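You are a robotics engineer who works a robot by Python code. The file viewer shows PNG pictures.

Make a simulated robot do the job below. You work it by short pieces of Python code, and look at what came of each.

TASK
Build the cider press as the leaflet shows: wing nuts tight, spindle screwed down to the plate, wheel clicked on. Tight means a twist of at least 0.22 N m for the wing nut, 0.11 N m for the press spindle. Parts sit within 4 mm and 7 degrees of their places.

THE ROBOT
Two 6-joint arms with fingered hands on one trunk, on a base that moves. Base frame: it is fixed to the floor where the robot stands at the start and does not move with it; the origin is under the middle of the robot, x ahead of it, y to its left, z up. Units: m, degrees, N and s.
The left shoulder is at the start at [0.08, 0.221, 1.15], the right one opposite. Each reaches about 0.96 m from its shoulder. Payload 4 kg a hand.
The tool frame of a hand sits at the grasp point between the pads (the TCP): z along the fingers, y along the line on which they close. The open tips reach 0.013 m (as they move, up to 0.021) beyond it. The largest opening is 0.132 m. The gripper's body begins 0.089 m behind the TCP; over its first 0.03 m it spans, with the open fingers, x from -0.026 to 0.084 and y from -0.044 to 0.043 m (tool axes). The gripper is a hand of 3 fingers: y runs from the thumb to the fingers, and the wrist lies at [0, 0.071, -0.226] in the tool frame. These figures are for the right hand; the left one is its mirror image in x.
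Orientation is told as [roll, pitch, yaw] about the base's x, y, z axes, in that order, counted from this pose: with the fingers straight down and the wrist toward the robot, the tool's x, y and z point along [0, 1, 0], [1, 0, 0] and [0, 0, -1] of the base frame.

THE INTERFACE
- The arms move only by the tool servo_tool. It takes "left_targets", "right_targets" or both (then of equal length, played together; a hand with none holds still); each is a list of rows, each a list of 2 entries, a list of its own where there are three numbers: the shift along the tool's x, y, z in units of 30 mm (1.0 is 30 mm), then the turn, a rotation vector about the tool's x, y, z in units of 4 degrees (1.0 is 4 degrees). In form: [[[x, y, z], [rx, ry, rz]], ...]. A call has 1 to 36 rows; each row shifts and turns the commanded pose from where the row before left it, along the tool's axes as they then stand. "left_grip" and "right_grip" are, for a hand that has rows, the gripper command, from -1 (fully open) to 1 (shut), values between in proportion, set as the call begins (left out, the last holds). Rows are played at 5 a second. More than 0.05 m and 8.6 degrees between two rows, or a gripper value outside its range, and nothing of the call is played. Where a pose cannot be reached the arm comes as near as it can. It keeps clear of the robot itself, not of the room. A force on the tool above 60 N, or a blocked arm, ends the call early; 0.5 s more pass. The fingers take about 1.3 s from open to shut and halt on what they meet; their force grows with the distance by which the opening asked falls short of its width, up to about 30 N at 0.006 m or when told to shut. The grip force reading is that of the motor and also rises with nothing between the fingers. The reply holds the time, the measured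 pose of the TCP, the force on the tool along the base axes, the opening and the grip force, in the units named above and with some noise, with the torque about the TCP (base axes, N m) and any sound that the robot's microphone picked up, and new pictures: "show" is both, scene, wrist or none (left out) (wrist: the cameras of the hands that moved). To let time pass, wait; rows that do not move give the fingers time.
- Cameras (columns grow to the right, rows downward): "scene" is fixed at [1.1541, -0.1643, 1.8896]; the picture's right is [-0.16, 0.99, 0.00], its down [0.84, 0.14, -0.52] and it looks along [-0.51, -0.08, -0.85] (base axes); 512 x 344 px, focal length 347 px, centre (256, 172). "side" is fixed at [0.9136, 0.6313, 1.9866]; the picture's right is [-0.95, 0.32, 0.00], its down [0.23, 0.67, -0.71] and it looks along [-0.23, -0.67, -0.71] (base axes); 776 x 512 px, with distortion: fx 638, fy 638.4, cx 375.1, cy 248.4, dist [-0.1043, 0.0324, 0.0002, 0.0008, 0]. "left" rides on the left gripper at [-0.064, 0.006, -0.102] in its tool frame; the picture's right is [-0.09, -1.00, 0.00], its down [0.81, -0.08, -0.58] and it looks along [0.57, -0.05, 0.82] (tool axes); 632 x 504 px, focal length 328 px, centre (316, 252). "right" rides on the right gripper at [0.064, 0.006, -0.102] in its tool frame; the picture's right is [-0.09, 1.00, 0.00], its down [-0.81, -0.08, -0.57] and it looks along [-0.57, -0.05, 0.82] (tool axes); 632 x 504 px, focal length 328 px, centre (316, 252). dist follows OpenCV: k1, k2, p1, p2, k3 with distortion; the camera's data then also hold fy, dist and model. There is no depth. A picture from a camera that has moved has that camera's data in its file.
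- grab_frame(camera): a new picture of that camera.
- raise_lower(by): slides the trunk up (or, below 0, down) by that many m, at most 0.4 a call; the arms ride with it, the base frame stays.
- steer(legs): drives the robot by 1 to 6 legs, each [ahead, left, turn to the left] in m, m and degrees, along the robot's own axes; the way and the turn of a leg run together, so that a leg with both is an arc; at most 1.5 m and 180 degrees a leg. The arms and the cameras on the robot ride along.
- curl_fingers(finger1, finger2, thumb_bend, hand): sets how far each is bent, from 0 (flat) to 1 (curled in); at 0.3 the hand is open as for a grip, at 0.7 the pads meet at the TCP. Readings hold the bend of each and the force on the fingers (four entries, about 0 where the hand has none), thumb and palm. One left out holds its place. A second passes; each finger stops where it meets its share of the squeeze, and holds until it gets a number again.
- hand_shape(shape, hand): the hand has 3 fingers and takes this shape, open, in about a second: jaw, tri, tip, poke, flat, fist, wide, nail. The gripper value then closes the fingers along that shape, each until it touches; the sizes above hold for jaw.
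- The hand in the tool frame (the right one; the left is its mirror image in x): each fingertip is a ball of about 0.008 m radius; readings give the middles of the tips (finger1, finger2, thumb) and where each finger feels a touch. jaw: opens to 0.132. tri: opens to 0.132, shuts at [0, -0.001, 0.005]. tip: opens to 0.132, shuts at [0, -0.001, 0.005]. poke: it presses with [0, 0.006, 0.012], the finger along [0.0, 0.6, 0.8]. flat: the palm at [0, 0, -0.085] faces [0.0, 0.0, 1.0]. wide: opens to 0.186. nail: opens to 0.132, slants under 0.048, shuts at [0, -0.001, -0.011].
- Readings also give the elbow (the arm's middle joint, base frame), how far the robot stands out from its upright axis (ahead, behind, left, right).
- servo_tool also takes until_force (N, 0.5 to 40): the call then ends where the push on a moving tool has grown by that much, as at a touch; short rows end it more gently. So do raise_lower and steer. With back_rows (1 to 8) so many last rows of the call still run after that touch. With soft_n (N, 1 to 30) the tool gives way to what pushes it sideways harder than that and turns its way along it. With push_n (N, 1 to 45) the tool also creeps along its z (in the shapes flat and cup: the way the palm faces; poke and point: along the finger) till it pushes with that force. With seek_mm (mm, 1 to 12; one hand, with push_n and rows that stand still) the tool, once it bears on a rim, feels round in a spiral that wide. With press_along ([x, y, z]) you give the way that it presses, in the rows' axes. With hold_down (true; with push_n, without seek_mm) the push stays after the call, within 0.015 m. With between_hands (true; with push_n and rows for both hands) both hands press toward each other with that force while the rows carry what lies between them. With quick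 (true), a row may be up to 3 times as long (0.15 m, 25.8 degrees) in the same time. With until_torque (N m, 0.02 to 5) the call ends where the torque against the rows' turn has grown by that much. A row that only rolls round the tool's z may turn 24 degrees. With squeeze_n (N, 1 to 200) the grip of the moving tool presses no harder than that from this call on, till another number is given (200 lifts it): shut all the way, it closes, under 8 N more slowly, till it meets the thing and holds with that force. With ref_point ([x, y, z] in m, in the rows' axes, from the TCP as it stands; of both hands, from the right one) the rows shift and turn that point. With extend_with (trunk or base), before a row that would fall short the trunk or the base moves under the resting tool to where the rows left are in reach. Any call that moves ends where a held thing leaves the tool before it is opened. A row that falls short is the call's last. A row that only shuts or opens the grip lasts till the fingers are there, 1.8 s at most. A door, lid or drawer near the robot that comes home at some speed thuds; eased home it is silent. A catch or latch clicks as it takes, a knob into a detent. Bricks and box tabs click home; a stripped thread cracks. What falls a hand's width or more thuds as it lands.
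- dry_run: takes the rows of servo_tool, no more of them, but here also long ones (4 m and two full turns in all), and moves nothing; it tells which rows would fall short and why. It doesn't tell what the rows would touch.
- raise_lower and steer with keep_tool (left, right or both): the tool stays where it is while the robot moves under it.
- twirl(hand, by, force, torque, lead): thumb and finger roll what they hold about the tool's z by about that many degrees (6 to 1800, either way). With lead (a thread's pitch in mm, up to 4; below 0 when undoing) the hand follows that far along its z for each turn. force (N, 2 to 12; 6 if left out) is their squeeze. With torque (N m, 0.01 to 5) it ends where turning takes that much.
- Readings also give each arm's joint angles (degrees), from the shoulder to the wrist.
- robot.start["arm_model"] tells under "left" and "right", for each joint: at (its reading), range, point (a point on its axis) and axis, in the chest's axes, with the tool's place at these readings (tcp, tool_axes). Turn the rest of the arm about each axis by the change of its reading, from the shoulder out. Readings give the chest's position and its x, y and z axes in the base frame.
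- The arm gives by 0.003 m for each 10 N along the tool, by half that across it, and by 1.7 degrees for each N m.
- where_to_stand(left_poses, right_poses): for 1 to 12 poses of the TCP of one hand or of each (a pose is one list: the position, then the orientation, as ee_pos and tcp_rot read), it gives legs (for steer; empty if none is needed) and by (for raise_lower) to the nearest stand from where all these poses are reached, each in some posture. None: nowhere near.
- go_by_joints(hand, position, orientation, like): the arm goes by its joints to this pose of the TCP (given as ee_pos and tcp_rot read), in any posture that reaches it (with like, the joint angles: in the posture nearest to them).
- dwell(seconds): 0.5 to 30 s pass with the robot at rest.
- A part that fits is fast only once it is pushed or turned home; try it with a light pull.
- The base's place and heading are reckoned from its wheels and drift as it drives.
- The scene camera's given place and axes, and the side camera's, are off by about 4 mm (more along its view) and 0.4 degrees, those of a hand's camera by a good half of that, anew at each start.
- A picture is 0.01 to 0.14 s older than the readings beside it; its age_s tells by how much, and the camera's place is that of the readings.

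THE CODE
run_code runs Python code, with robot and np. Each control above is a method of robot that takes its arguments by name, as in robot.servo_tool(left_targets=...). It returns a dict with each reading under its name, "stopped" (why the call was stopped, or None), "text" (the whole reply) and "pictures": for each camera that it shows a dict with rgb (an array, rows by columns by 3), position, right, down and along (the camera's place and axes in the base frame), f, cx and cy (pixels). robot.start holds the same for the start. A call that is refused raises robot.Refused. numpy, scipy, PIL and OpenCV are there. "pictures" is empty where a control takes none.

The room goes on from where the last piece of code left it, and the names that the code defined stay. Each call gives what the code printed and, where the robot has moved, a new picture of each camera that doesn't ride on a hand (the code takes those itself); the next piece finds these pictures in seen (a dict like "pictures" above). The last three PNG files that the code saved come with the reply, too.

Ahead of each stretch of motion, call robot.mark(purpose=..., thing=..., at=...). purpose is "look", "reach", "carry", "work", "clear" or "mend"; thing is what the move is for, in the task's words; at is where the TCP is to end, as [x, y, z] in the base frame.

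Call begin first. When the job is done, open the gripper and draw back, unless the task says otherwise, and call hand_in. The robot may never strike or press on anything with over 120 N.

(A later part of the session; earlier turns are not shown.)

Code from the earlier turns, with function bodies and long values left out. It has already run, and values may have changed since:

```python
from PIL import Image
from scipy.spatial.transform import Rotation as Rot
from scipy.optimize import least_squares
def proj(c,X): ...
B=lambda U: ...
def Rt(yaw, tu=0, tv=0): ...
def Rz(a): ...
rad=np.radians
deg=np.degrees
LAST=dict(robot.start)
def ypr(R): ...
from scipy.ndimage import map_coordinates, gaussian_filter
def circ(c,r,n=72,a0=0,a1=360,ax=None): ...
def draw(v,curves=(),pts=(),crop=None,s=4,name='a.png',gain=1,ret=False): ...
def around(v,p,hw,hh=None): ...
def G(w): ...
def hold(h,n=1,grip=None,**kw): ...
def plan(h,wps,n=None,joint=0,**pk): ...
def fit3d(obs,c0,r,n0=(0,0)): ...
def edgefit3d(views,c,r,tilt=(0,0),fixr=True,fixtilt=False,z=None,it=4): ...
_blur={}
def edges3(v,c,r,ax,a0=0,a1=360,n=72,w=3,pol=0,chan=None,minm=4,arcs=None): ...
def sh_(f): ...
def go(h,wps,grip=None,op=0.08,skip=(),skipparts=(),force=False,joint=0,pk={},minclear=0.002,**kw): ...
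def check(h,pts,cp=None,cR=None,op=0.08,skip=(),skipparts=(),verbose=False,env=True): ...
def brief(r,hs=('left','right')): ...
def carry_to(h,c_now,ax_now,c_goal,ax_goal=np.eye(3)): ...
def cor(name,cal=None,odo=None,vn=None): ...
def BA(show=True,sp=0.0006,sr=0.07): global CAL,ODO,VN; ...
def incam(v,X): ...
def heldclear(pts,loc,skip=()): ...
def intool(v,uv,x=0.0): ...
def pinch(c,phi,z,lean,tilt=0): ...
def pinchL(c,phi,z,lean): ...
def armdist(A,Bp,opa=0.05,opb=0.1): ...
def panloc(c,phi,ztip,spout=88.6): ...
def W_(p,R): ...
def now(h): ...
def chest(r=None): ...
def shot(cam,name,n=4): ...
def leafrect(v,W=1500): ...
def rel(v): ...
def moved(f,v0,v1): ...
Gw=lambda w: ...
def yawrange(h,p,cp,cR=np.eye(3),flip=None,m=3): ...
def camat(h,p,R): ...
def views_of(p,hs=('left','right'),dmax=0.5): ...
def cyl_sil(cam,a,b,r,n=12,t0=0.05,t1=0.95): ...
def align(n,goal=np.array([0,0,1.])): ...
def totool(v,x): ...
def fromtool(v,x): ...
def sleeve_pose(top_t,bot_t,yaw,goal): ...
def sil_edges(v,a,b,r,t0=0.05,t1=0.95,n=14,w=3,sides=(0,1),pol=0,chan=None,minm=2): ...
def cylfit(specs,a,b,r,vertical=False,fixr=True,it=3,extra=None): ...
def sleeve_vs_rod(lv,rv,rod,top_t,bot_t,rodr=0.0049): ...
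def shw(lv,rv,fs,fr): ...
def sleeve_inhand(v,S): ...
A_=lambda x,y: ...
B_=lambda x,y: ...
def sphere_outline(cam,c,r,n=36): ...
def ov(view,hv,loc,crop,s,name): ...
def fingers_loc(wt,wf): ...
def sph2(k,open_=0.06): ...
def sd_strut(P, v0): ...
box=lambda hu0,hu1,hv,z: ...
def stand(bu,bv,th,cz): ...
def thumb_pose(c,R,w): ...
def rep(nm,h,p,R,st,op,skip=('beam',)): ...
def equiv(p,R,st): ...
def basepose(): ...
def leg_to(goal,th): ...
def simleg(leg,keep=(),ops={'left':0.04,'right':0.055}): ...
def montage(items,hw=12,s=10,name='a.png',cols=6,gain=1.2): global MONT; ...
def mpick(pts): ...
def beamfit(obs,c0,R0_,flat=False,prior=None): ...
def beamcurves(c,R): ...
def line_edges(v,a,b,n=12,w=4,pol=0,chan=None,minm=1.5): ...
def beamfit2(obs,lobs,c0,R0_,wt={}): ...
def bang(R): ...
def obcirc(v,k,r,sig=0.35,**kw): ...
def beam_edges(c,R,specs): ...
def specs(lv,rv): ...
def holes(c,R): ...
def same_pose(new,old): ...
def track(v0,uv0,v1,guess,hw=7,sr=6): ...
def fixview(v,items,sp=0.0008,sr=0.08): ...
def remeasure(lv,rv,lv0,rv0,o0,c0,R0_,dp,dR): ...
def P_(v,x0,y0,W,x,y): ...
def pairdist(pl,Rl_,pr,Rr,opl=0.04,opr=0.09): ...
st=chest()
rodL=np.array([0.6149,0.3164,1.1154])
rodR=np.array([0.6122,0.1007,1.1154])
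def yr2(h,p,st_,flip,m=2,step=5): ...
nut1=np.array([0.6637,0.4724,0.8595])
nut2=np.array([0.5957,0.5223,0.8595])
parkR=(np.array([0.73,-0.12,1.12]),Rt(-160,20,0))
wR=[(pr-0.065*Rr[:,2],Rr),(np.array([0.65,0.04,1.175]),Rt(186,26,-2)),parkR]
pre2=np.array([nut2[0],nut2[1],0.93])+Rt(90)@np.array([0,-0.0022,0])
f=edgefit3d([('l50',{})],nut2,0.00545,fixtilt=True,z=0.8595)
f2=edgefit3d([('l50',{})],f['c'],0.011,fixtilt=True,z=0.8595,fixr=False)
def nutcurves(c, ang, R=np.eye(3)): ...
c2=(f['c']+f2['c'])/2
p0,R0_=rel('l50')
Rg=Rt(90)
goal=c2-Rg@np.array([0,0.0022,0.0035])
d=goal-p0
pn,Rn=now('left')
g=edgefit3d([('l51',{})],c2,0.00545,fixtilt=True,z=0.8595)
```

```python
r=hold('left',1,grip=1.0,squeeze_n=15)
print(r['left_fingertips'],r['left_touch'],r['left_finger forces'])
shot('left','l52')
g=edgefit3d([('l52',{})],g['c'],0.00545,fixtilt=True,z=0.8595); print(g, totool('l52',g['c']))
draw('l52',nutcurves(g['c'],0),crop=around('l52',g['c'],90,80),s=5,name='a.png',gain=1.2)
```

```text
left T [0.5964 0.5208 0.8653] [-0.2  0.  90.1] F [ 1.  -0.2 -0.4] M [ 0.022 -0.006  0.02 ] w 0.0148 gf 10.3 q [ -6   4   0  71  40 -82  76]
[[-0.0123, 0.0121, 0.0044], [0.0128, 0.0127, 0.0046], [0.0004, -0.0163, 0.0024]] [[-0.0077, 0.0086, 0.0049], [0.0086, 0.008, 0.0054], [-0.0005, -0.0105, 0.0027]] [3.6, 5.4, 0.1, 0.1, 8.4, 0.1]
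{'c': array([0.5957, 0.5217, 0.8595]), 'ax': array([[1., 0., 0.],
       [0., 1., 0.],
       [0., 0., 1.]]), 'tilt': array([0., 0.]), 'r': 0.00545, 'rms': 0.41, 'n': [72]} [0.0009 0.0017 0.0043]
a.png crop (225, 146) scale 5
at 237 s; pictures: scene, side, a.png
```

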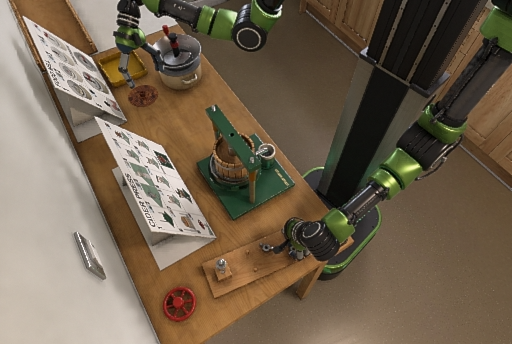

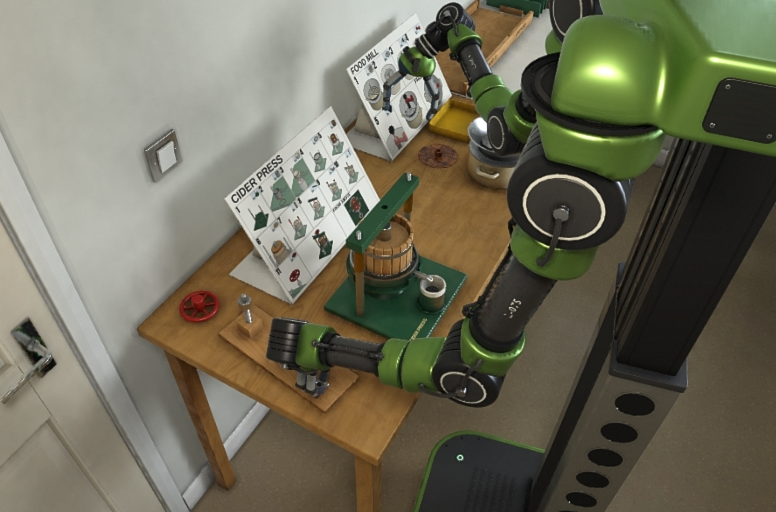

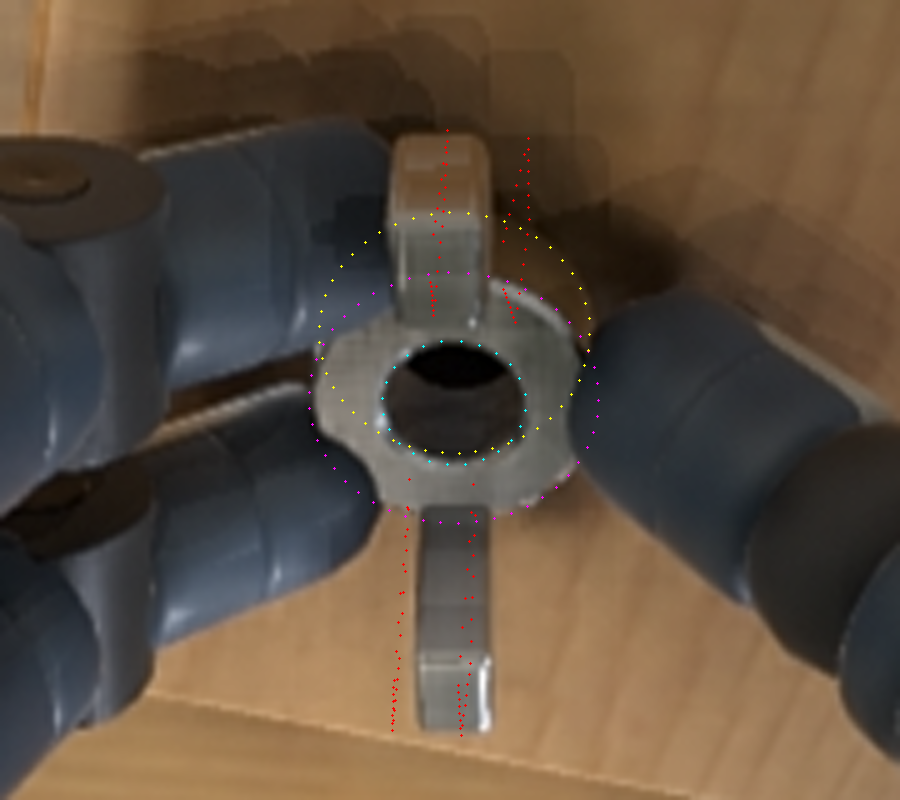

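```python
def poly_edges(v,P,w=2.5,pol=0,minm=2.0,closed=False):
    """P: 3D samples along a curve; returns list of (index, uv, normal)"""
    cam=cor(v)
    if v not in _blur or _blur[v][0] is not cam['rgb']: _blur[v]=(cam['rgb'],np.stack([gaussian_filter(cam['rgb'][...,k].astype(float),0.4) for k in range(3)],-1))
    img=_blur[v][1]; Q=proj(cam,P); Tn=np.gradient(Q,axis=0); ts=np.arange(-w,w+.01,0.1); out=[]
    for i,(q,t) in enumerate(zip(Q,Tn)):
        nn=np.array([t[1],-t[0]])/max(np.linalg.norm(t),1e-9); S=q+ts[:,None]*nn-0.5
        if S.min()<1 or S[:,0].max()>img.shape[1]-2 or S[:,1].max()>img.shape[0]-2: continue
        pr=np.stack([map_coordinates(img[...,k],[S[:,1],S[:,0]],order=3,prefilter=False) for k in range(3)],1); g_=np.gradient(pr,0.1,axis=0)
        m=np.linalg.norm(g_,axis=1) if pol==0 else pol*g_.sum(1)/3**.5; j=m.argmax()
        if 0<j<len(ts)-1 and m[j]>minm: out.append((i,q+ts[j]*nn,nn))
    return out
NS=dict(rb=5.45,ro=10.85,t=2.8,r0=9.0,r1=14.3,r2=21.5,h=13.3,r3=23.5,h3=5.0)
def seg(a,b,n=8,t0=.12,t1=.88): a=np.array(a,float);b=np.array(b,float); return a+(b-a)*np.linspace(t0,t1,n)[:,None]
def nutmodel(S,arcs=((25,155),(205,335))):
    # nut frame (mm): origin hub top centre, +x toward the near wing (camera side)
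    t=S['t']; C=[circ([0,0,0],S['rb'],40)]+[circ([0,0,0],S['ro'],max(int((b-a)/8),3),a,b) for a,b in arcs]
    for y in (t,-t):
        C+=[seg([-S['r0'],y,0],[-S['r1'],y,S['h']],10,.25,.9),seg([-S['r1'],y,S['h']],[-S['r2'],y,S['h']],5),seg([S['r1'],y,S['h']],[S['r2'],y,S['h']],5),seg([S['r2'],y,S['h']],[S['r3'],y,S['h3']],4)]
    for x,z in ((-S['r0'],0),(-S['r1'],S['h']),(-S['r2'],S['h']),(S['r1'],S['h']),(S['r2'],S['h']),(S['r3'],S['h3'])): C.append(seg([x,-t,z],[x,t,z],5,.2,.8))
    return [c*1e-3 for c in C]
def modelfit(items,model,S,free=(),it=4,w=2.5,prior=(3,3,3,10,10,20),quiet=False):
    """items: list of dict(views=[...],c,R,fix=mask) one pose each"""
    S=dict(S); items=[dict(i) for i in items]; n=len(items); c0=[np.array(i['c']) for i in items]; R0s=[i['R'] for i in items]; x=np.zeros(6*n+len(free))
    def un(x):
        S2=dict(S); 
        for k,d in zip(free,x[6*n:]): S2[k]=S[k]+d
        return S2,[(c0[j]+x[6*j:6*j+3]*1e-3,Rot.from_rotvec(rad(x[6*j+3:6*j+6])).as_matrix()@R0s[j]) for j in range(n)]
    for k in range(it):
        S2,ps=un(x); obs=[]
        for j,I in enumerate(items):
            M=model(S2,**I.get('kw',{}))
            for v in I['views']:
                for m,C in enumerate(M):
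                    E=poly_edges(v,ps[j][0]+C@ps[j][1].T,w if k<it-1 else min(w,1.5))
                    if E: obs.append((j,cor(v),m,np.array([e[0] for e in E]),np.array([e[1] for e in E]),np.array([e[2] for e in E])))
        def fn(x):
            S2,ps=un(x); Ms=[model(S2,**I.get('kw',{})) for I in items]
            o=[((proj(cam,ps[j][0]+Ms[j][m][ii]@ps[j][1].T)-uv)*nn).sum(1) for j,cam,m,ii,uv,nn in obs]
            pr=np.concatenate([x[6*j:6*j+6]/np.array(I.get('prior',prior)) for j,I in enumerate(items)]+[x[6*n:]/3])
            return np.r_[np.concatenate(o),0.3*pr]
        s=least_squares(fn,x,loss='soft_l1',f_scale=0.3,jac='3-point'); x=s.x
    S2,ps=un(x)
    if not quiet: print('n',len(s.fun),'med',np.median(np.abs(s.fun)).round(2),{k:round(S2[k],2) for k in free})
    return S2,ps
flat=(1,1,.3,.01,.01,5)
S2,ps=modelfit([dict(views=['l50'],c=c2,R=np.eye(3),prior=flat),dict(views=['l51'],c=np.array([0.5961,0.5228,0.8595]),R=np.eye(3),prior=flat)],nutmodel,NS,free=('rb','ro','t','r0','r1','r2','h','r3','h3'))
for c_,R_ in ps: print(c_,deg(Rot.from_matrix(R_).as_rotvec()).round(2))
NS2=S2
S3,ps3=modelfit([dict(views=['l52'],c=g['c'],R=Rz(rad(6)),kw=dict(arcs=((78,102),(205,240),(305,335))))],nutmodel,NS2,it=5)
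print(ps3[0][0],deg(Rot.from_matrix(ps3[0][1]).as_rotvec()).round(2))
ims=[draw(v,[np.vstack([p[0]+C@p[1].T for C in nutmodel(NS2)])],crop=around(v,p[0],45,72),s=7,ret=True,gain=1.2) for v,p in (('l51',ps[1]),('l52',ps3[0]))]
Image.fromarray(np.hstack([i[:1000] for i in ims])).save('a.png')
```

```text
n 304 med 0.24 {'rb': np.float64(5.35), 'ro': np.float64(10.84), 't': np.float64(2.83), 'r0': np.float64(9.41), 'r1': np.float64(14.69), 'r2': np.float64(21.96), 'h': np.float64(13.02), 'r3': np.float64(23.61), 'h3': np.float64(5.11)}
[0.5971 0.523  0.8597] [ 0.   -0.   -0.73]
[0.596  0.5228 0.8592] [-0.    0.   -0.67]
n 123 med 0.15 {}
[0.5957 0.5217 0.8594] [-2.49 -1.26  6.97]
at 237 s; pictures: a.png
```

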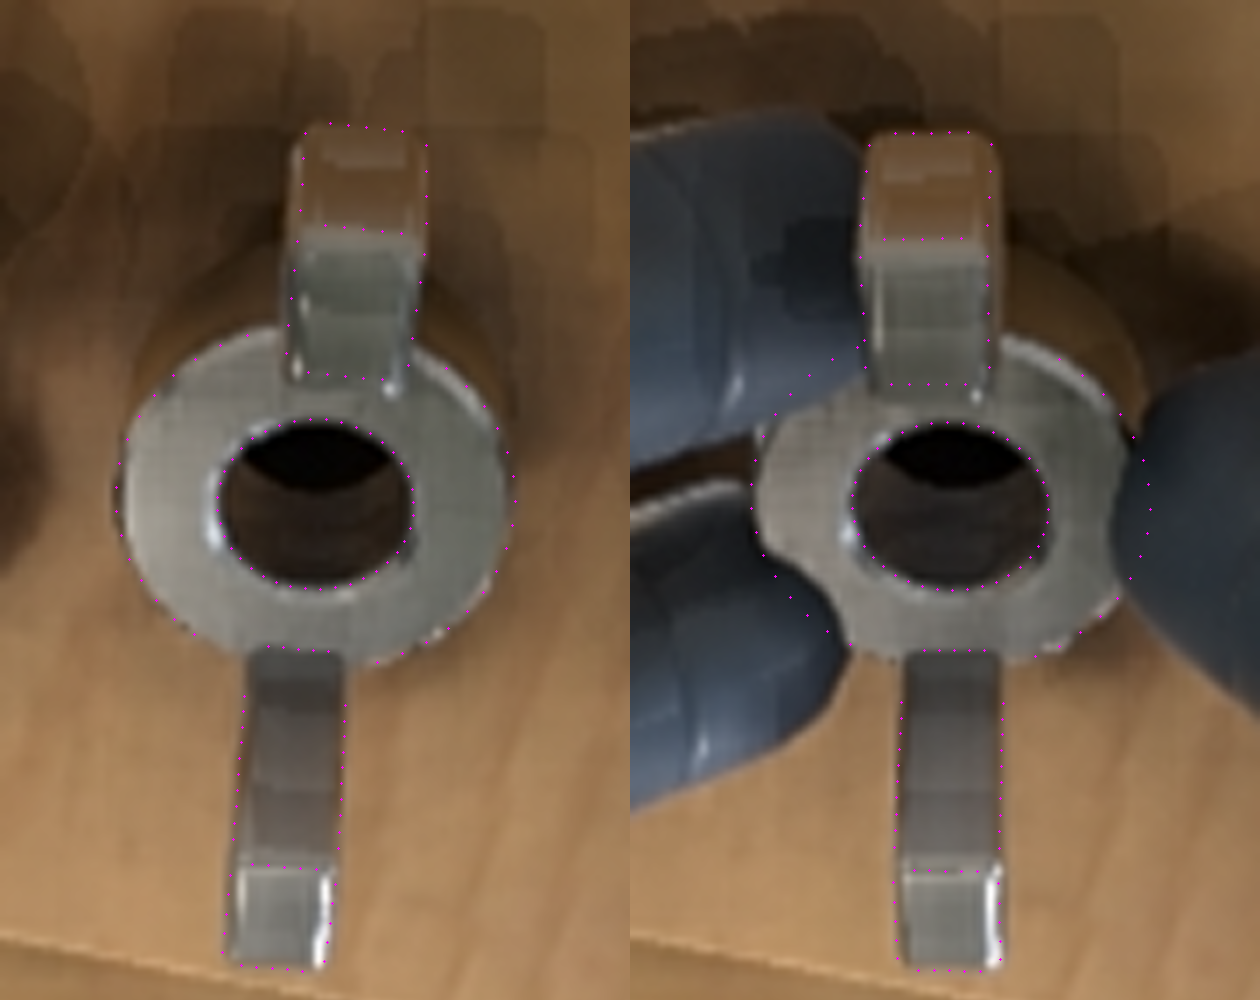

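```python
pn,Rn=now('left')
Rh=Rt(118); hov=rodR-Rh@np.array([0,-0.011,0.040])
w=[(pn+[0,0,0.04],Rn),(np.array([0.60,0.47,1.10]),Rt(100)),(np.array([0.605,0.36,1.185]),Rt(106)),(np.array([0.607,0.17,1.175]),Rt(115)),(hov,Rh)]
A=plan('left',w); check('left',A['pts'],op=0.016,verbose=True)
print(pairdist(hov,Rh,*now('right'),0.02,0.092))
for y in (118,90,60,22): rep(str(y),'left',rodR+[0,0,0.012],Rt(y),st,0.016,skip=()); print(pairdist(rodR+[0,0,0.012],Rt(y),*now('right'),0.02,0.092))
```

```text
0 [0.597 0.52  0.883] [ -6.   4.   0.  75.  40. -85.  78.] 30 (0.049, 'table', 'fing')
1 [0.597 0.515 0.916] [ -6.   2.   0.  82.  40. -88.  84.] 27 (0.083, 'table', 'fing')
2 [0.597 0.508 0.949] [ -7.   1.   0.  89.  40. -91.  89.] 24 (0.116, 'table', 'fing')
3 [0.598 0.5   0.982] [ -9.   1.   0.  95.  40. -94.  95.] 21 (0.116, 'rods', 'fing')
4 [0.599 0.492 1.015] [-10.   1.   0. 101.  40. -96. 101.] 19 (0.102, 'beam', 'fing')
5 [0.599 0.483 1.048] [-11.   1.   0. 106.  40. -98. 107.] 17 (0.092, 'beam', 'fing')
6 [0.6   0.473 1.08 ] [ -13.    2.    0.  110.   40. -100.  112.] 15 (0.084, 'beam', 'fing')
7 [0.601 0.456 1.107] [ -15.    3.    0.  113.   39. -101.  118.] 14 (0.079, 'beam', 'fing')
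8 [0.602 0.432 1.13 ] [ -19.    5.    0.  116.   38. -102.  124.] 13 (0.068, 'beam', 'fing')
9 [0.603 0.405 1.15 ] [ -23.    7.    0.  117.   36. -101.  130.] 14 (0.057, 'rods', 'fing')
10 [0.604 0.377 1.169] [ -27.    9.    0.  117.   34. -101.  136.] 14 (0.055, 'rods', 'fing')
11 [0.605 0.347 1.18 ] [ -31.   11.    0.  117.   32. -100.  140.] 15 (0.052, 'rods', 'fing')
12 [0.605 0.315 1.183] [-36.  13.   0. 115.  28. -97. 144.] 18 (0.054, 'rods', 'fing')
13 [0.606 0.281 1.181] [-40.  15.   0. 112.  25. -94. 148.] 21 (0.052, 'rods', 'fing')
14 [0.606 0.247 1.179] [-44.  17.   0. 109.  22. -91. 152.] 20 (0.064, 'rods', 'fing')
15 [0.607 0.213 1.177] [-48.  19.   0. 105.  19. -88. 155.] 17 (0.066, 'beam', 'fing')
16 [0.607 0.179 1.174] [-51.  22.   0. 100.  16. -85. 158.] 14 (0.062, 'beam', 'fing')
17 [0.607 0.146 1.167] [-54.  24.   0.  95.  13. -82. 162.] 10 (0.044, 'rods', 'fing')
18 [0.607 0.122 1.159] [-56.  26.   0.  91.  11. -78. 164.] 8 (0.03, 'rods', 'fing')
19 [0.607 0.11  1.155] [-57.  27.   0.  88.  10. -77. 165.] 7 (0.026, 'rods', 'fing')
left rows 20 margin 7 max dq 8 clear (0.026, 'rods', 'fing', 19) q end [-57.  27.   0.  88.  10. -77. 165.]
(0.106, 'palm', 'elbow')
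118 [-57  28   0  83  11 -72 164] 8 {'rods': (0.004, 'fing'), 'beam': (0.016, 'fing')}
(0.103, 'palm', 'elbow')
90 [-54  31   0  78  28 -80 135] 35 {'rods': (0.004, 'fing'), 'beam': (0.016, 'fing')}
(0.103, 'palm', 'elbow')
60 [-53  36   0  69  39 -94 108] 21 {'rods': (0.004, 'fing'), 'beam': (0.016, 'fing')}
(0.1, 'palm', 'elbow')
22 [ -53   45    0   52   39 -112   74] 3 {'rods': (0.004, 'fing'), 'beam': (0.016, 'fing')}
(0.096, 'palm', 'elbow')
at 237 s; pictures: none, as the robot has not moved
```

```python
robot.mark(purpose='carry',thing='wing nut',at=[float(x) for x in B(rodR+[0,0,0.013])])
r=go('left',w,op=0.016)
print(r['left_fingertips'],r['left_touch'],r['left_finger forces'])
shot('left','l53'); shot('right','r66')
def carryp(pose_,v0,v1):
    p0,R0_=rel(v0); p1,R1=rel(v1); Q=R1@R0_.T; return p1+Q@(pose_[0]-p0),Q@pose_[1]
gk=dict(arcs=((78,102),(205,240),(305,335)))
c_,R_=carryp(ps3[0],'l52','l53')
_,pp=modelfit([dict(views=['l53'],c=c_,R=R_,kw=gk)],nutmodel,NS2,it=5); N53=pp[0]
print(N53[0],N53[1][:,2],totool('l53',N53[0]),rel('l53')[1].T@N53[1][:,2], 'before',totool('l52',ps3[0][0]),rel('l52')[1].T@ps3[0][1][:,2])
nc=lambda p:np.vstack([p[0]+C@p[1].T for C in nutmodel(NS2)]+[circ(p[0]-0.0105*p[1][:,2],0.0108,40,ax=p[1])])
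draw('l53',[nc(N53),circ(rodR,0.004),circ(rodR-[0,0,0.001],0.0049),circ(rodR-[0,0,0.017],0.0049)],crop=around('l53',N53[0],110,100),s=5,name='a.png',gain=1.2)
draw('r66',[nc(N53),circ(rodR,0.004,16)],crop=around('r66',rodR+[0,0,0.015],50,50),s=10,name='b.png',gain=1.2)
```

```text
left rows 20 margin 7 max dq 8 clear (0.026, 'rods', 'fing', 19) q end [-57.  27.   0.  88.  10. -77. 165.]
left T [0.6061 0.1124 1.1594] [  0.3   0.3 118. ] F [-0.3 -0.4 -0.9] M [-0.028 -0.002 -0.03 ] w 0.0148 gf 10.3 q [-57  26   0  90  11 -78 165]
  at [0.6059 0.113  1.1597] [  0.42   0.36 117.77] err mm [-1.1  2.6  4.3]
[[-0.0123, 0.0121, 0.0044], [0.0121, 0.0131, 0.005], [-0.0002, -0.0167, 0.0032]] [[-0.0105, 0.0069, 0.0053], [0.0071, 0.0066, 0.0051], [-0.0013, -0.009, 0.0037]] [4.6, 5.7, 0.1, 0.0, 8.4, 0.0]
n 115 med 0.28 {}
[0.6065 0.115  1.1577] [-0.058   0.0095  0.9983] [-0.0015  0.0015  0.002 ] [ 0.0542  0.0293 -0.9981] before [0.0009 0.0018 0.0044] [ 0.02    0.0433 -0.9989]
a.png crop (206, 124) scale 5
b.png crop (327, 362) scale 10
at 242 s; pictures: scene, side, a.png, b.png
```

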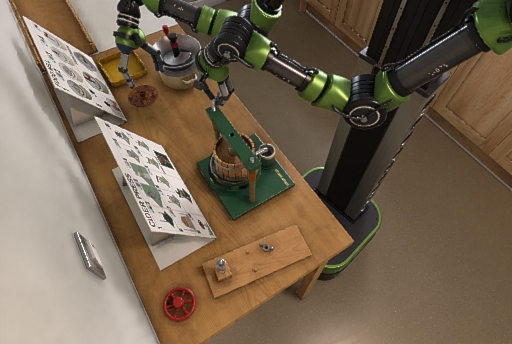

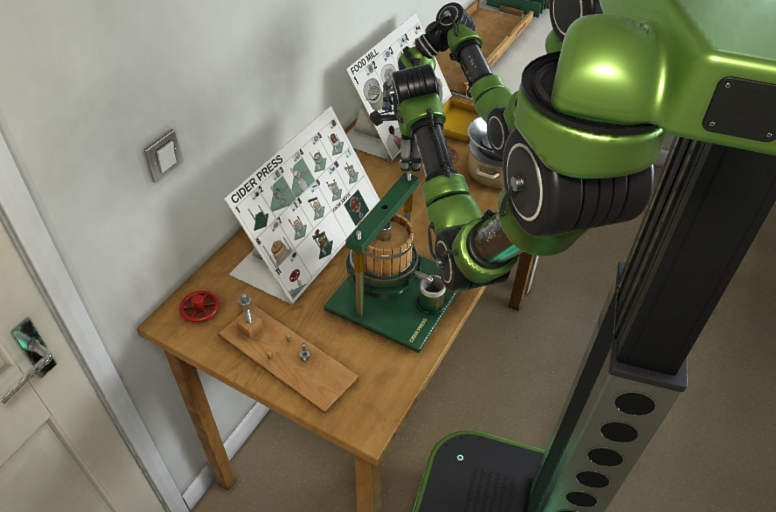

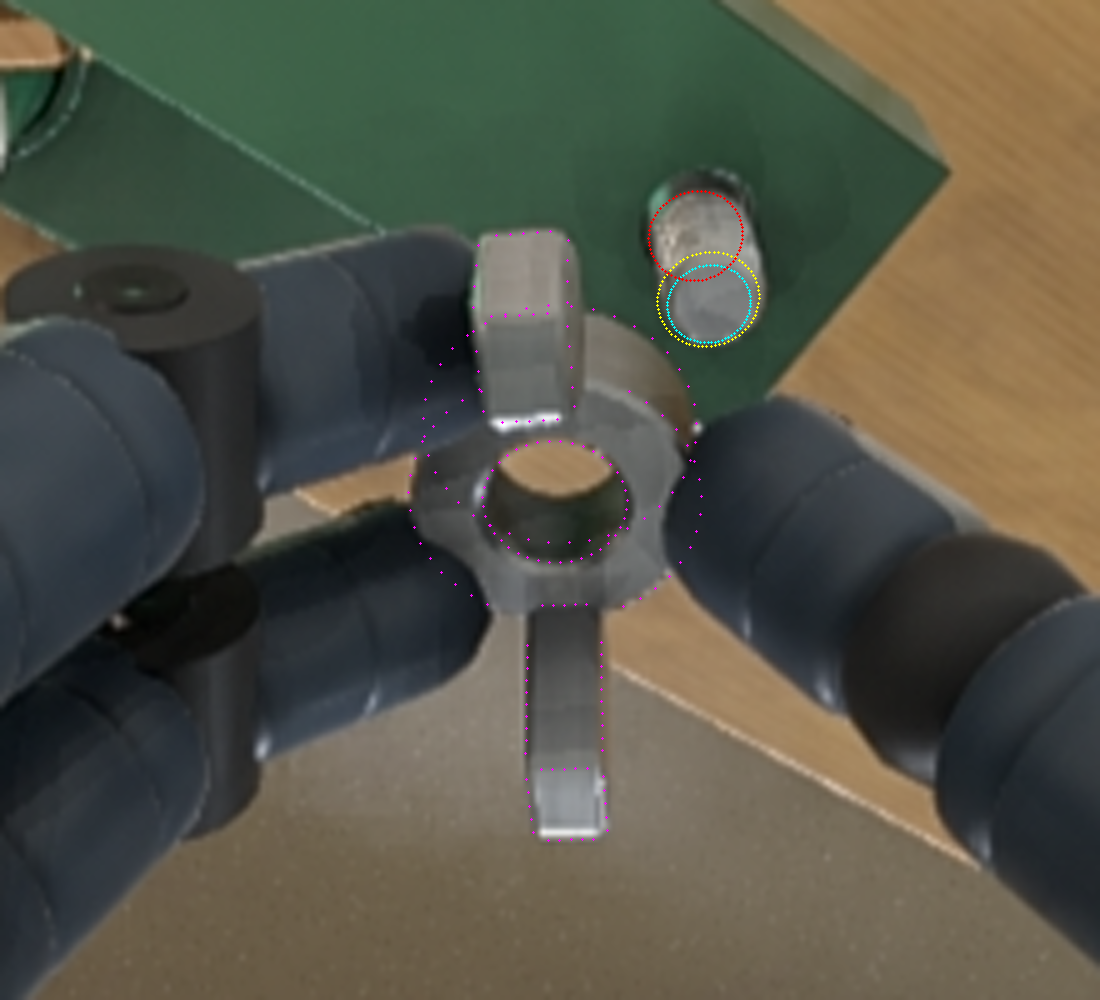

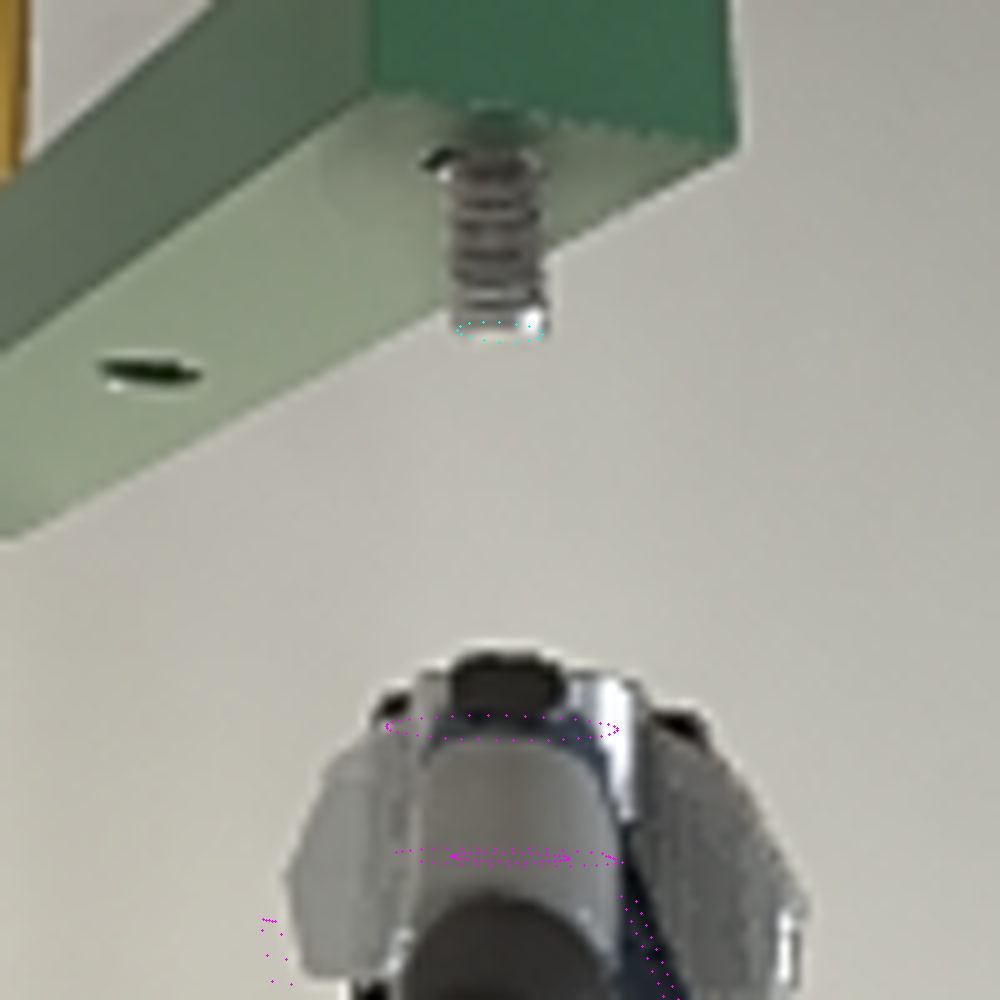

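```python
draw('r66',[],crop=around('r66',N53[0]+[0,0,-0.003],36,28),s=16,name='a.png',gain=1.1)
def wingout(c,R,S=NS2,y=0):
    o=[]
    for s in (1,-1):
        pl_=np.array([[S['r0'],y,0],[S['r1'],y,S['h']],[S['r2'],y,S['h']],[S['r3'],y,S['h3']],[10.8,y,-6],[10.8,y,-10.5]])*[s,1,1]*1e-3
        o+= [np.linspace(pl_[i],pl_[i+1],7) for i in range(5)]
    return c+np.vstack(o)@R.T
draw('r66',[wingout(c_,R_,y=-2.8),circ(c_-0.0105*R_[:,2],0.0108,40,ax=R_)],crop=around('r66',N53[0]+[0,0,-0.003],36,28),s=16,name='b.png',gain=1.1)
draw('l53',[nc((c_,R_))],crop=around('l53',N53[0],45,72),s=7,name='c.png',gain=1.2)
```

```text
a.png crop (341, 416) scale 16
b.png crop (341, 416) scale 16
c.png crop (271, 152) scale 7
at 242 s; pictures: a.png, b.png, c.png
```

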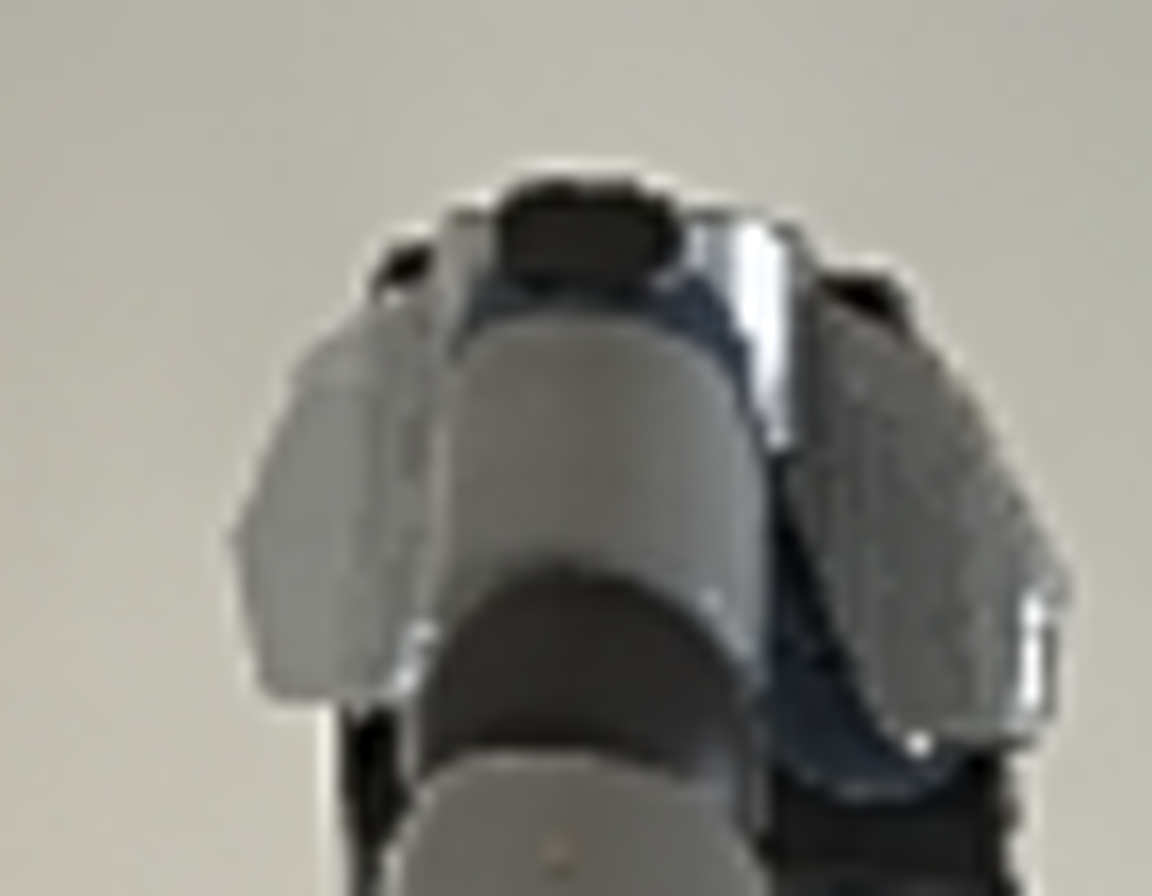

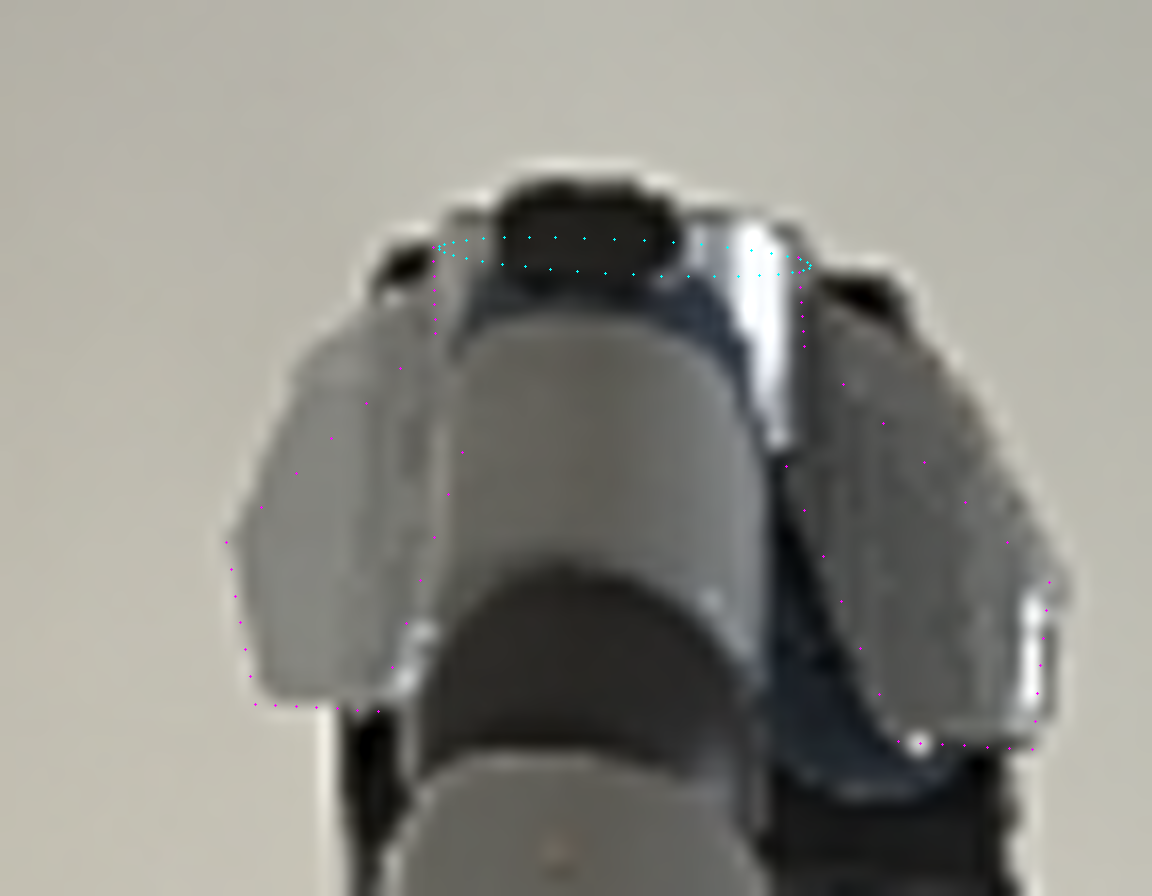

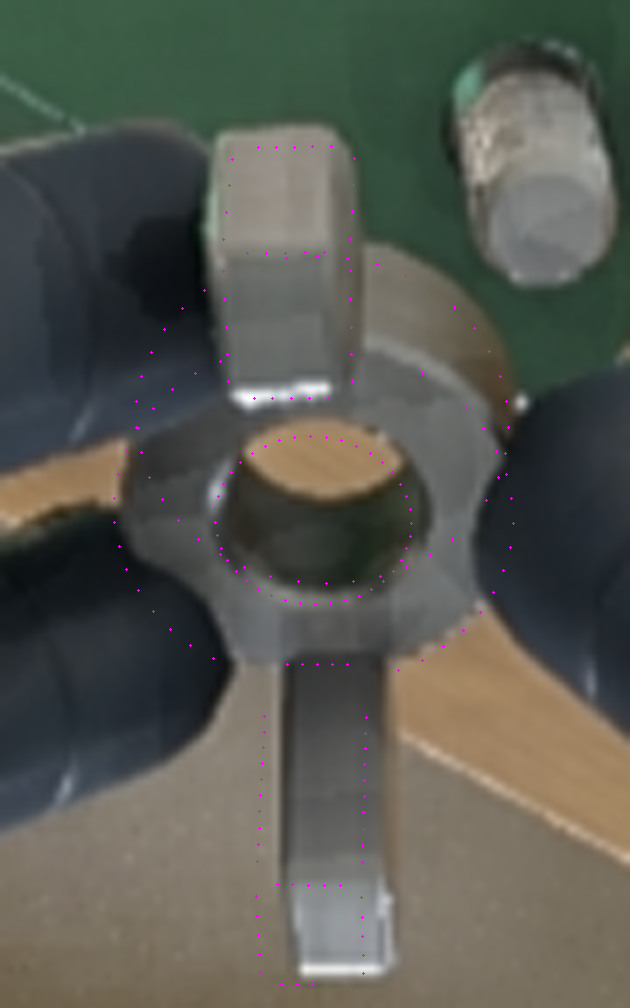

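```python
NS3=dict(NS2,H=12.0,r4=19.5,h4=-4.0)
def nutmodel2(S,arcs=((25,155),(205,335)),low=((15,70),(290,345)),ys=(1,-1),side=False,bb=(135,225),cross=True):
    t=S['t']; C=[]
    if side:
        y=side*t
        for s in (1,-1):
            C+=[seg([s*S['r1'],-y,S['h']],[s*S['r2'],-y,S['h']],5,.45,.9),seg([s*S['r2'],0,S['h']],[s*S['r3'],0,S['h3']],6),seg([s*S['r3'],y,S['h3']],[s*S['r4'],y,S['h4']],6)]
        return [c*1e-3 for c in C]
    C=[circ([0,0,0],S['rb'],40),circ([0,0,-S['H']],S['rb'],10,*bb)]+[circ([0,0,0],S['ro'],max(int((b-a)/8),3),a,b) for a,b in arcs]+[circ([0,0,-S['H']],S['ro'],max(int((b-a)/6),3),a,b) for a,b in low]
    for y in np.array(ys)*t:
        C+=[seg([-S['r0'],y,0],[-S['r1'],y,S['h']],10,.25,.9),seg([-S['r1'],y,S['h']],[-S['r2'],y,S['h']],5),seg([S['r1'],y,S['h']],[S['r2'],y,S['h']],5),seg([S['r2'],y,S['h']],[S['r3'],y,S['h3']],4)]
    if cross:
        for x,z in ((-S['r0'],0),(-S['r1'],S['h']),(S['r2'],S['h']),(S['r3'],S['h3'])): C.append(seg([x,-t,z],[x,t,z],5,.2,.8))
    return [c*1e-3 for c in C]
S4,ps=modelfit([dict(views=['l50'],c=ps[0][0],R=ps[0][1],prior=flat,kw=dict(low=())),dict(views=['l51'],c=ps[1][0],R=ps[1][1],prior=flat)],nutmodel2,NS3,free=('H','rb','ro'))
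NS3=S4
def nc2(p,**kw): return np.vstack([p[0]+C@p[1].T for C in nutmodel2(NS3,**kw)])
gk=dict(arcs=((80,100),(205,235),(300,340)),low=((290,340),),ys=(1,))
res={}
for v,init in (('l52',ps3[0]),('l53',(c_,Rz(rad(3))@R_))):
    _,pp=modelfit([dict(views=[v],c=init[0],R=init[1],kw=gk,prior=(.4,.4,.4,10,10,20))],nutmodel2,NS3,it=6); res[v]=pp[0]
    Rt_=rel(v)[1]; print(v,totool(v,pp[0][0]),(Rt_.T@pp[0][1][:,2]),(Rt_.T@pp[0][1][:,0]))
ims=[draw(v,[nc2(p,**kw)],crop=around(v,p[0],40,72),s=7,ret=True,gain=1.2) for v,p,kw in (('l51',ps[1],{}),('l52',res['l52'],gk),('l53',res['l53'],gk))]
Image.fromarray(np.hstack([i[:1000] for i in ims])).save('a.png')
```

```text
n 314 med 0.2 {'H': np.float64(10.67), 'rb': np.float64(5.35), 'ro': np.float64(10.87)}
n 113 med 0.09 {}
l52 [0.0007 0.0018 0.0042] [ 0.0231  0.0424 -0.9988] [-0.9918  0.1263 -0.0176]
n 109 med 0.34 {}
l53 [-0.0005  0.0015  0.0034] [ 0.022   0.0244 -0.9995] [-0.9834  0.1805 -0.0173]
at 242 s; pictures: a.png
```

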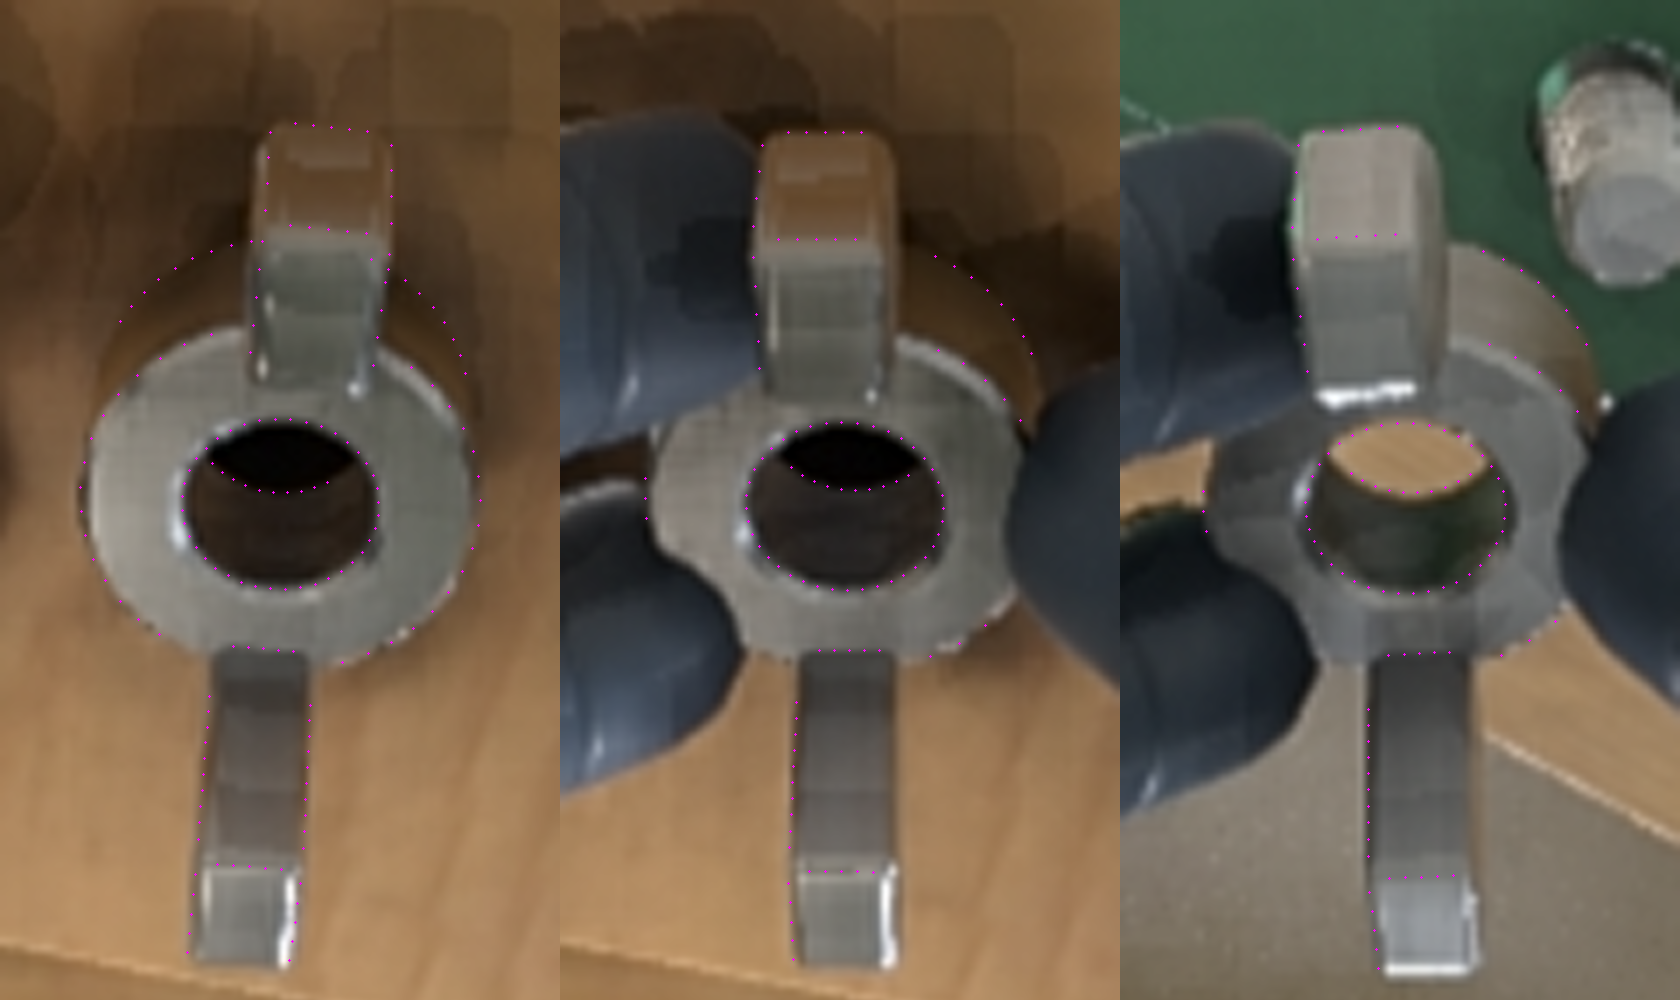

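```python
def rod_in(v,rod,pol=0):
    a=cylfit([(v,dict())],rod-[0,0,0.014],rod-[0,0,0.002],0.0049,vertical=True); return a
ft=edgefit3d([('l53',dict(a0=130,a1=290,w=2))],rodR-[0,0,0.0005],0.0046,fixtilt=True,z=rodR[2]-0.0005); print(ft)
fl_=rod_in('l53',rodR); fr_=rod_in('r66',rodR); print(fl_,fr_)
p53,R53=rel('l53')
ax=np.array([0.02,0.035,-1]); ax/=np.linalg.norm(ax); xx=np.array([-0.9834,0.1805,0]); xx-=ax*(ax@xx); xx/=np.linalg.norm(xx)
NT=(np.array([0.0002,0.0016,0.0042]),np.c_[xx,np.cross(ax,xx),ax])
Nw=(p53+R53@NT[0],R53@NT[1])
_,pp=modelfit([dict(views=['r66'],c=Nw[0],R=Nw[1],kw=dict(side=-1),prior=(1,1,1,5,5,.1))],nutmodel2,NS3,free=('r4',),it=4,w=1.5)
print('right-cam nut minus left-cam nut',(pp[0][0]-Nw[0])*1000, pp[0][1][:,2],Nw[1][:,2])
draw('r66',[nc2(pp[0],side=-1)]+cyl_sil(cor('r66'),fr_['a'],fr_['b'],0.0049)+[circ(rodR,0.004,16)],crop=around('r66',rodR+[0,0,0.022],34,46),s=11,name='a.png',gain=1.1)
draw('l53',cyl_sil(cor('l53'),fl_['a'],fl_['b'],0.0049)+[circ(ft['c'],0.0046,40),circ(ft['c']+[0,0,0.0005],0.004,40)],crop=around('l53',rodR-[0,0,0.008],26),s=16,name='b.png',gain=1.1)
```

```text
{'c': array([0.6127, 0.1003, 1.1149]), 'ax': array([[1., 0., 0.],
       [0., 1., 0.],
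       [0., 0., 1.]]), 'tilt': array([0., 0.]), 'r': 0.0046, 'rms': 0.1, 'n': [72]}
{'a': array([0.6141, 0.1017, 1.1014]), 'b': array([0.6141, 0.1017, 1.1134]), 'r': 0.0049, 'rms': 0.05, 'n': [28]} {'a': array([0.5829, 0.167 , 1.1014]), 'b': array([0.5829, 0.167 , 1.1134]), 'r': 0.0049, 'rms': 0.1, 'n': [4]}
n 39 med 0.16 {'r4': np.float64(17.9)}
right-cam nut minus left-cam nut [-0.124   2.7114  0.4647] [-0.2018  0.2423  0.949 ] [-0.0304  0.0305  0.9991]
a.png crop (343, 374) scale 11
b.png crop (320, 152) scale 16
at 242 s; pictures: a.png, b.png
```

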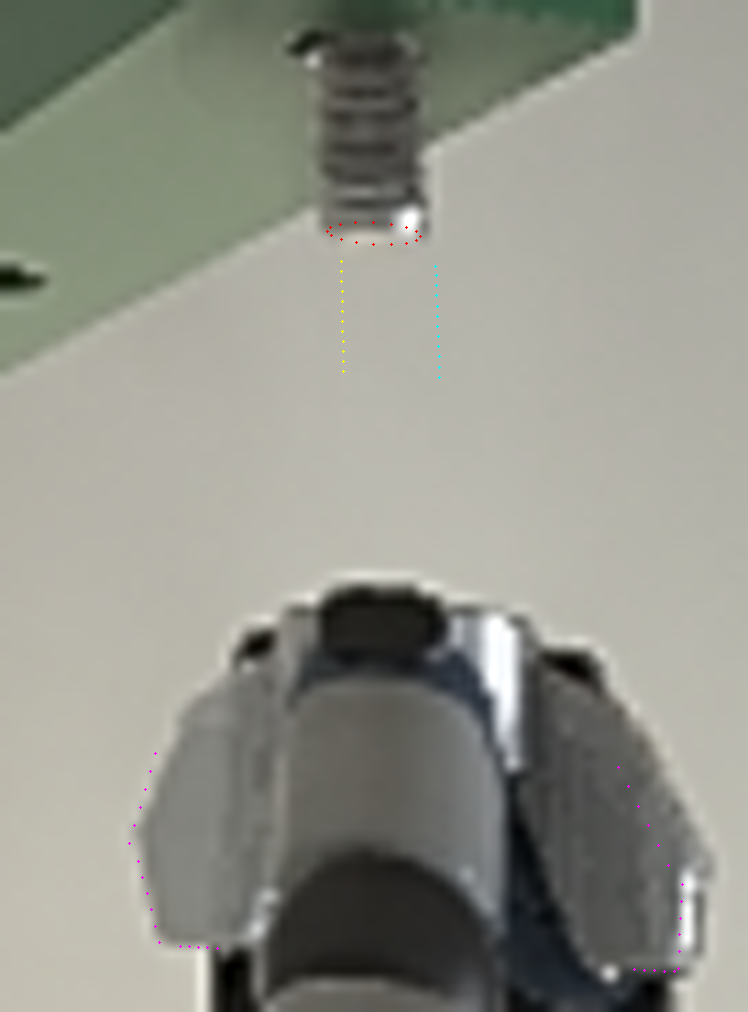

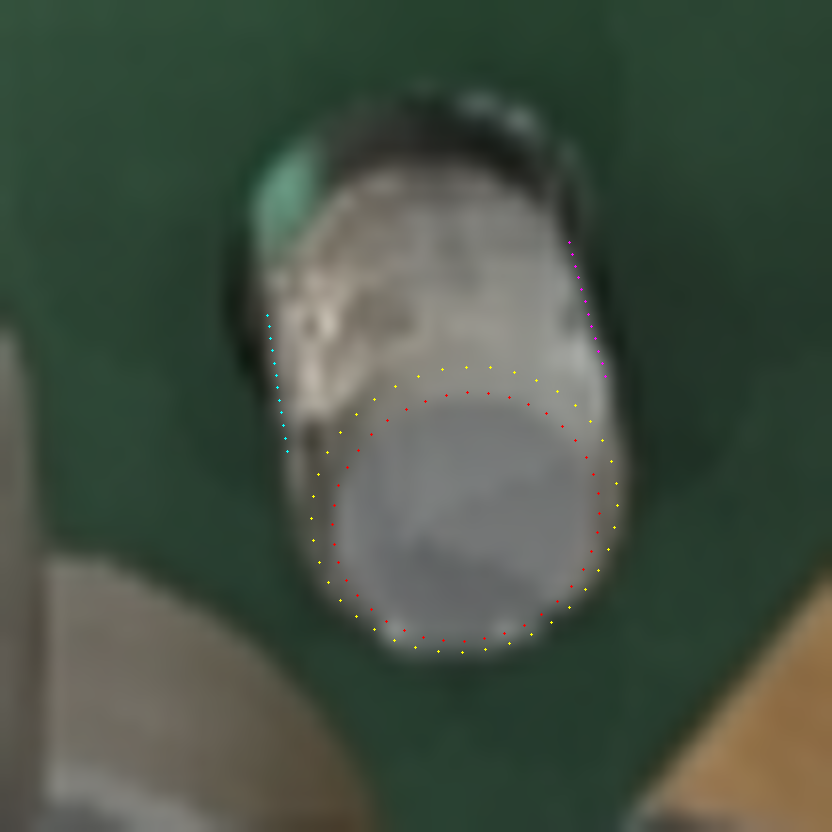

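```python
rodRl=np.array([0.6127,0.1003,1.1154]); HH=0.0112
NT=(np.array([0.0006,0.0016,0.0042]),NT[1])
def nut_goal(NT,Rcur,target,gap):
    Rg=align(Rcur@NT[1][:,2])@Rcur
    return target+[0,0,gap+HH]-Rg@NT[0],Rg
pg,Rg=nut_goal(NT,R53,rodRl,0.004); print(pg,ypr(Rg),pg-p53)
pn,Rn=now('left')
r=go('left',[(pn+(pg-p53)*[1,1,0.7],Rg@R53.T@Rn),(pn+pg-p53,Rg@R53.T@Rn)],op=0.016,pk=dict(step=0.009,rnd=0.008),skip=('rods',))
shot('left','l54'); shot('right','r67')
p54,R54=rel('l54'); Nw=(p54+R54@NT[0],R54@NT[1]); print('hub bottom - rod',(Nw[0]-HH*Nw[1][:,2]-rodRl)*1000,Nw[1][:,2])
draw('r67',[wingout(*Nw,y=-2.8),circ(Nw[0]-HH*Nw[1][:,2],0.0108,40,ax=Nw[1]),circ(rodR,0.004,16)],crop=around('r67',rodR+[0,0,0.008],34,32),s=15,name='a.png',gain=1.1)
draw('l54',[nc2(Nw,**gk),circ(rodRl,0.004),circ(rodRl-[0,0,0.001],0.0049)],crop=around('l54',Nw[0],110,100),s=5,name='b.png',gain=1.2)
```

```text
[0.6141 0.0991 1.1347] [  1.15  -2.   117.76] [ 0.0082 -0.0139 -0.025 ]
left rows 5 margin 7 max dq 3 clear (0.024, 'beam', 'fing', 4) q end [-57.  29.   0.  82.  11. -75. 165.]
left T [0.6139 0.0993 1.1343] [  1.1  -2.1 118. ] F [-0.1  0.2 -1.2] M [0.   0.   0.01] w 0.0148 gf 10.6 q [-57  29   0  82  11 -74 165]
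  at [0.6145 0.0972 1.1334] [  1.1   -2.07 117.88] err mm [ 0.4 -1.9 -1.3]
hub bottom - rod [ 0.4049 -1.8949  2.671 ] [-0.0002 -0.0015  1.    ]
a.png crop (343, 372) scale 15
b.png crop (206, 126) scale 5
at 243 s; pictures: scene, side, a.png, b.png
```

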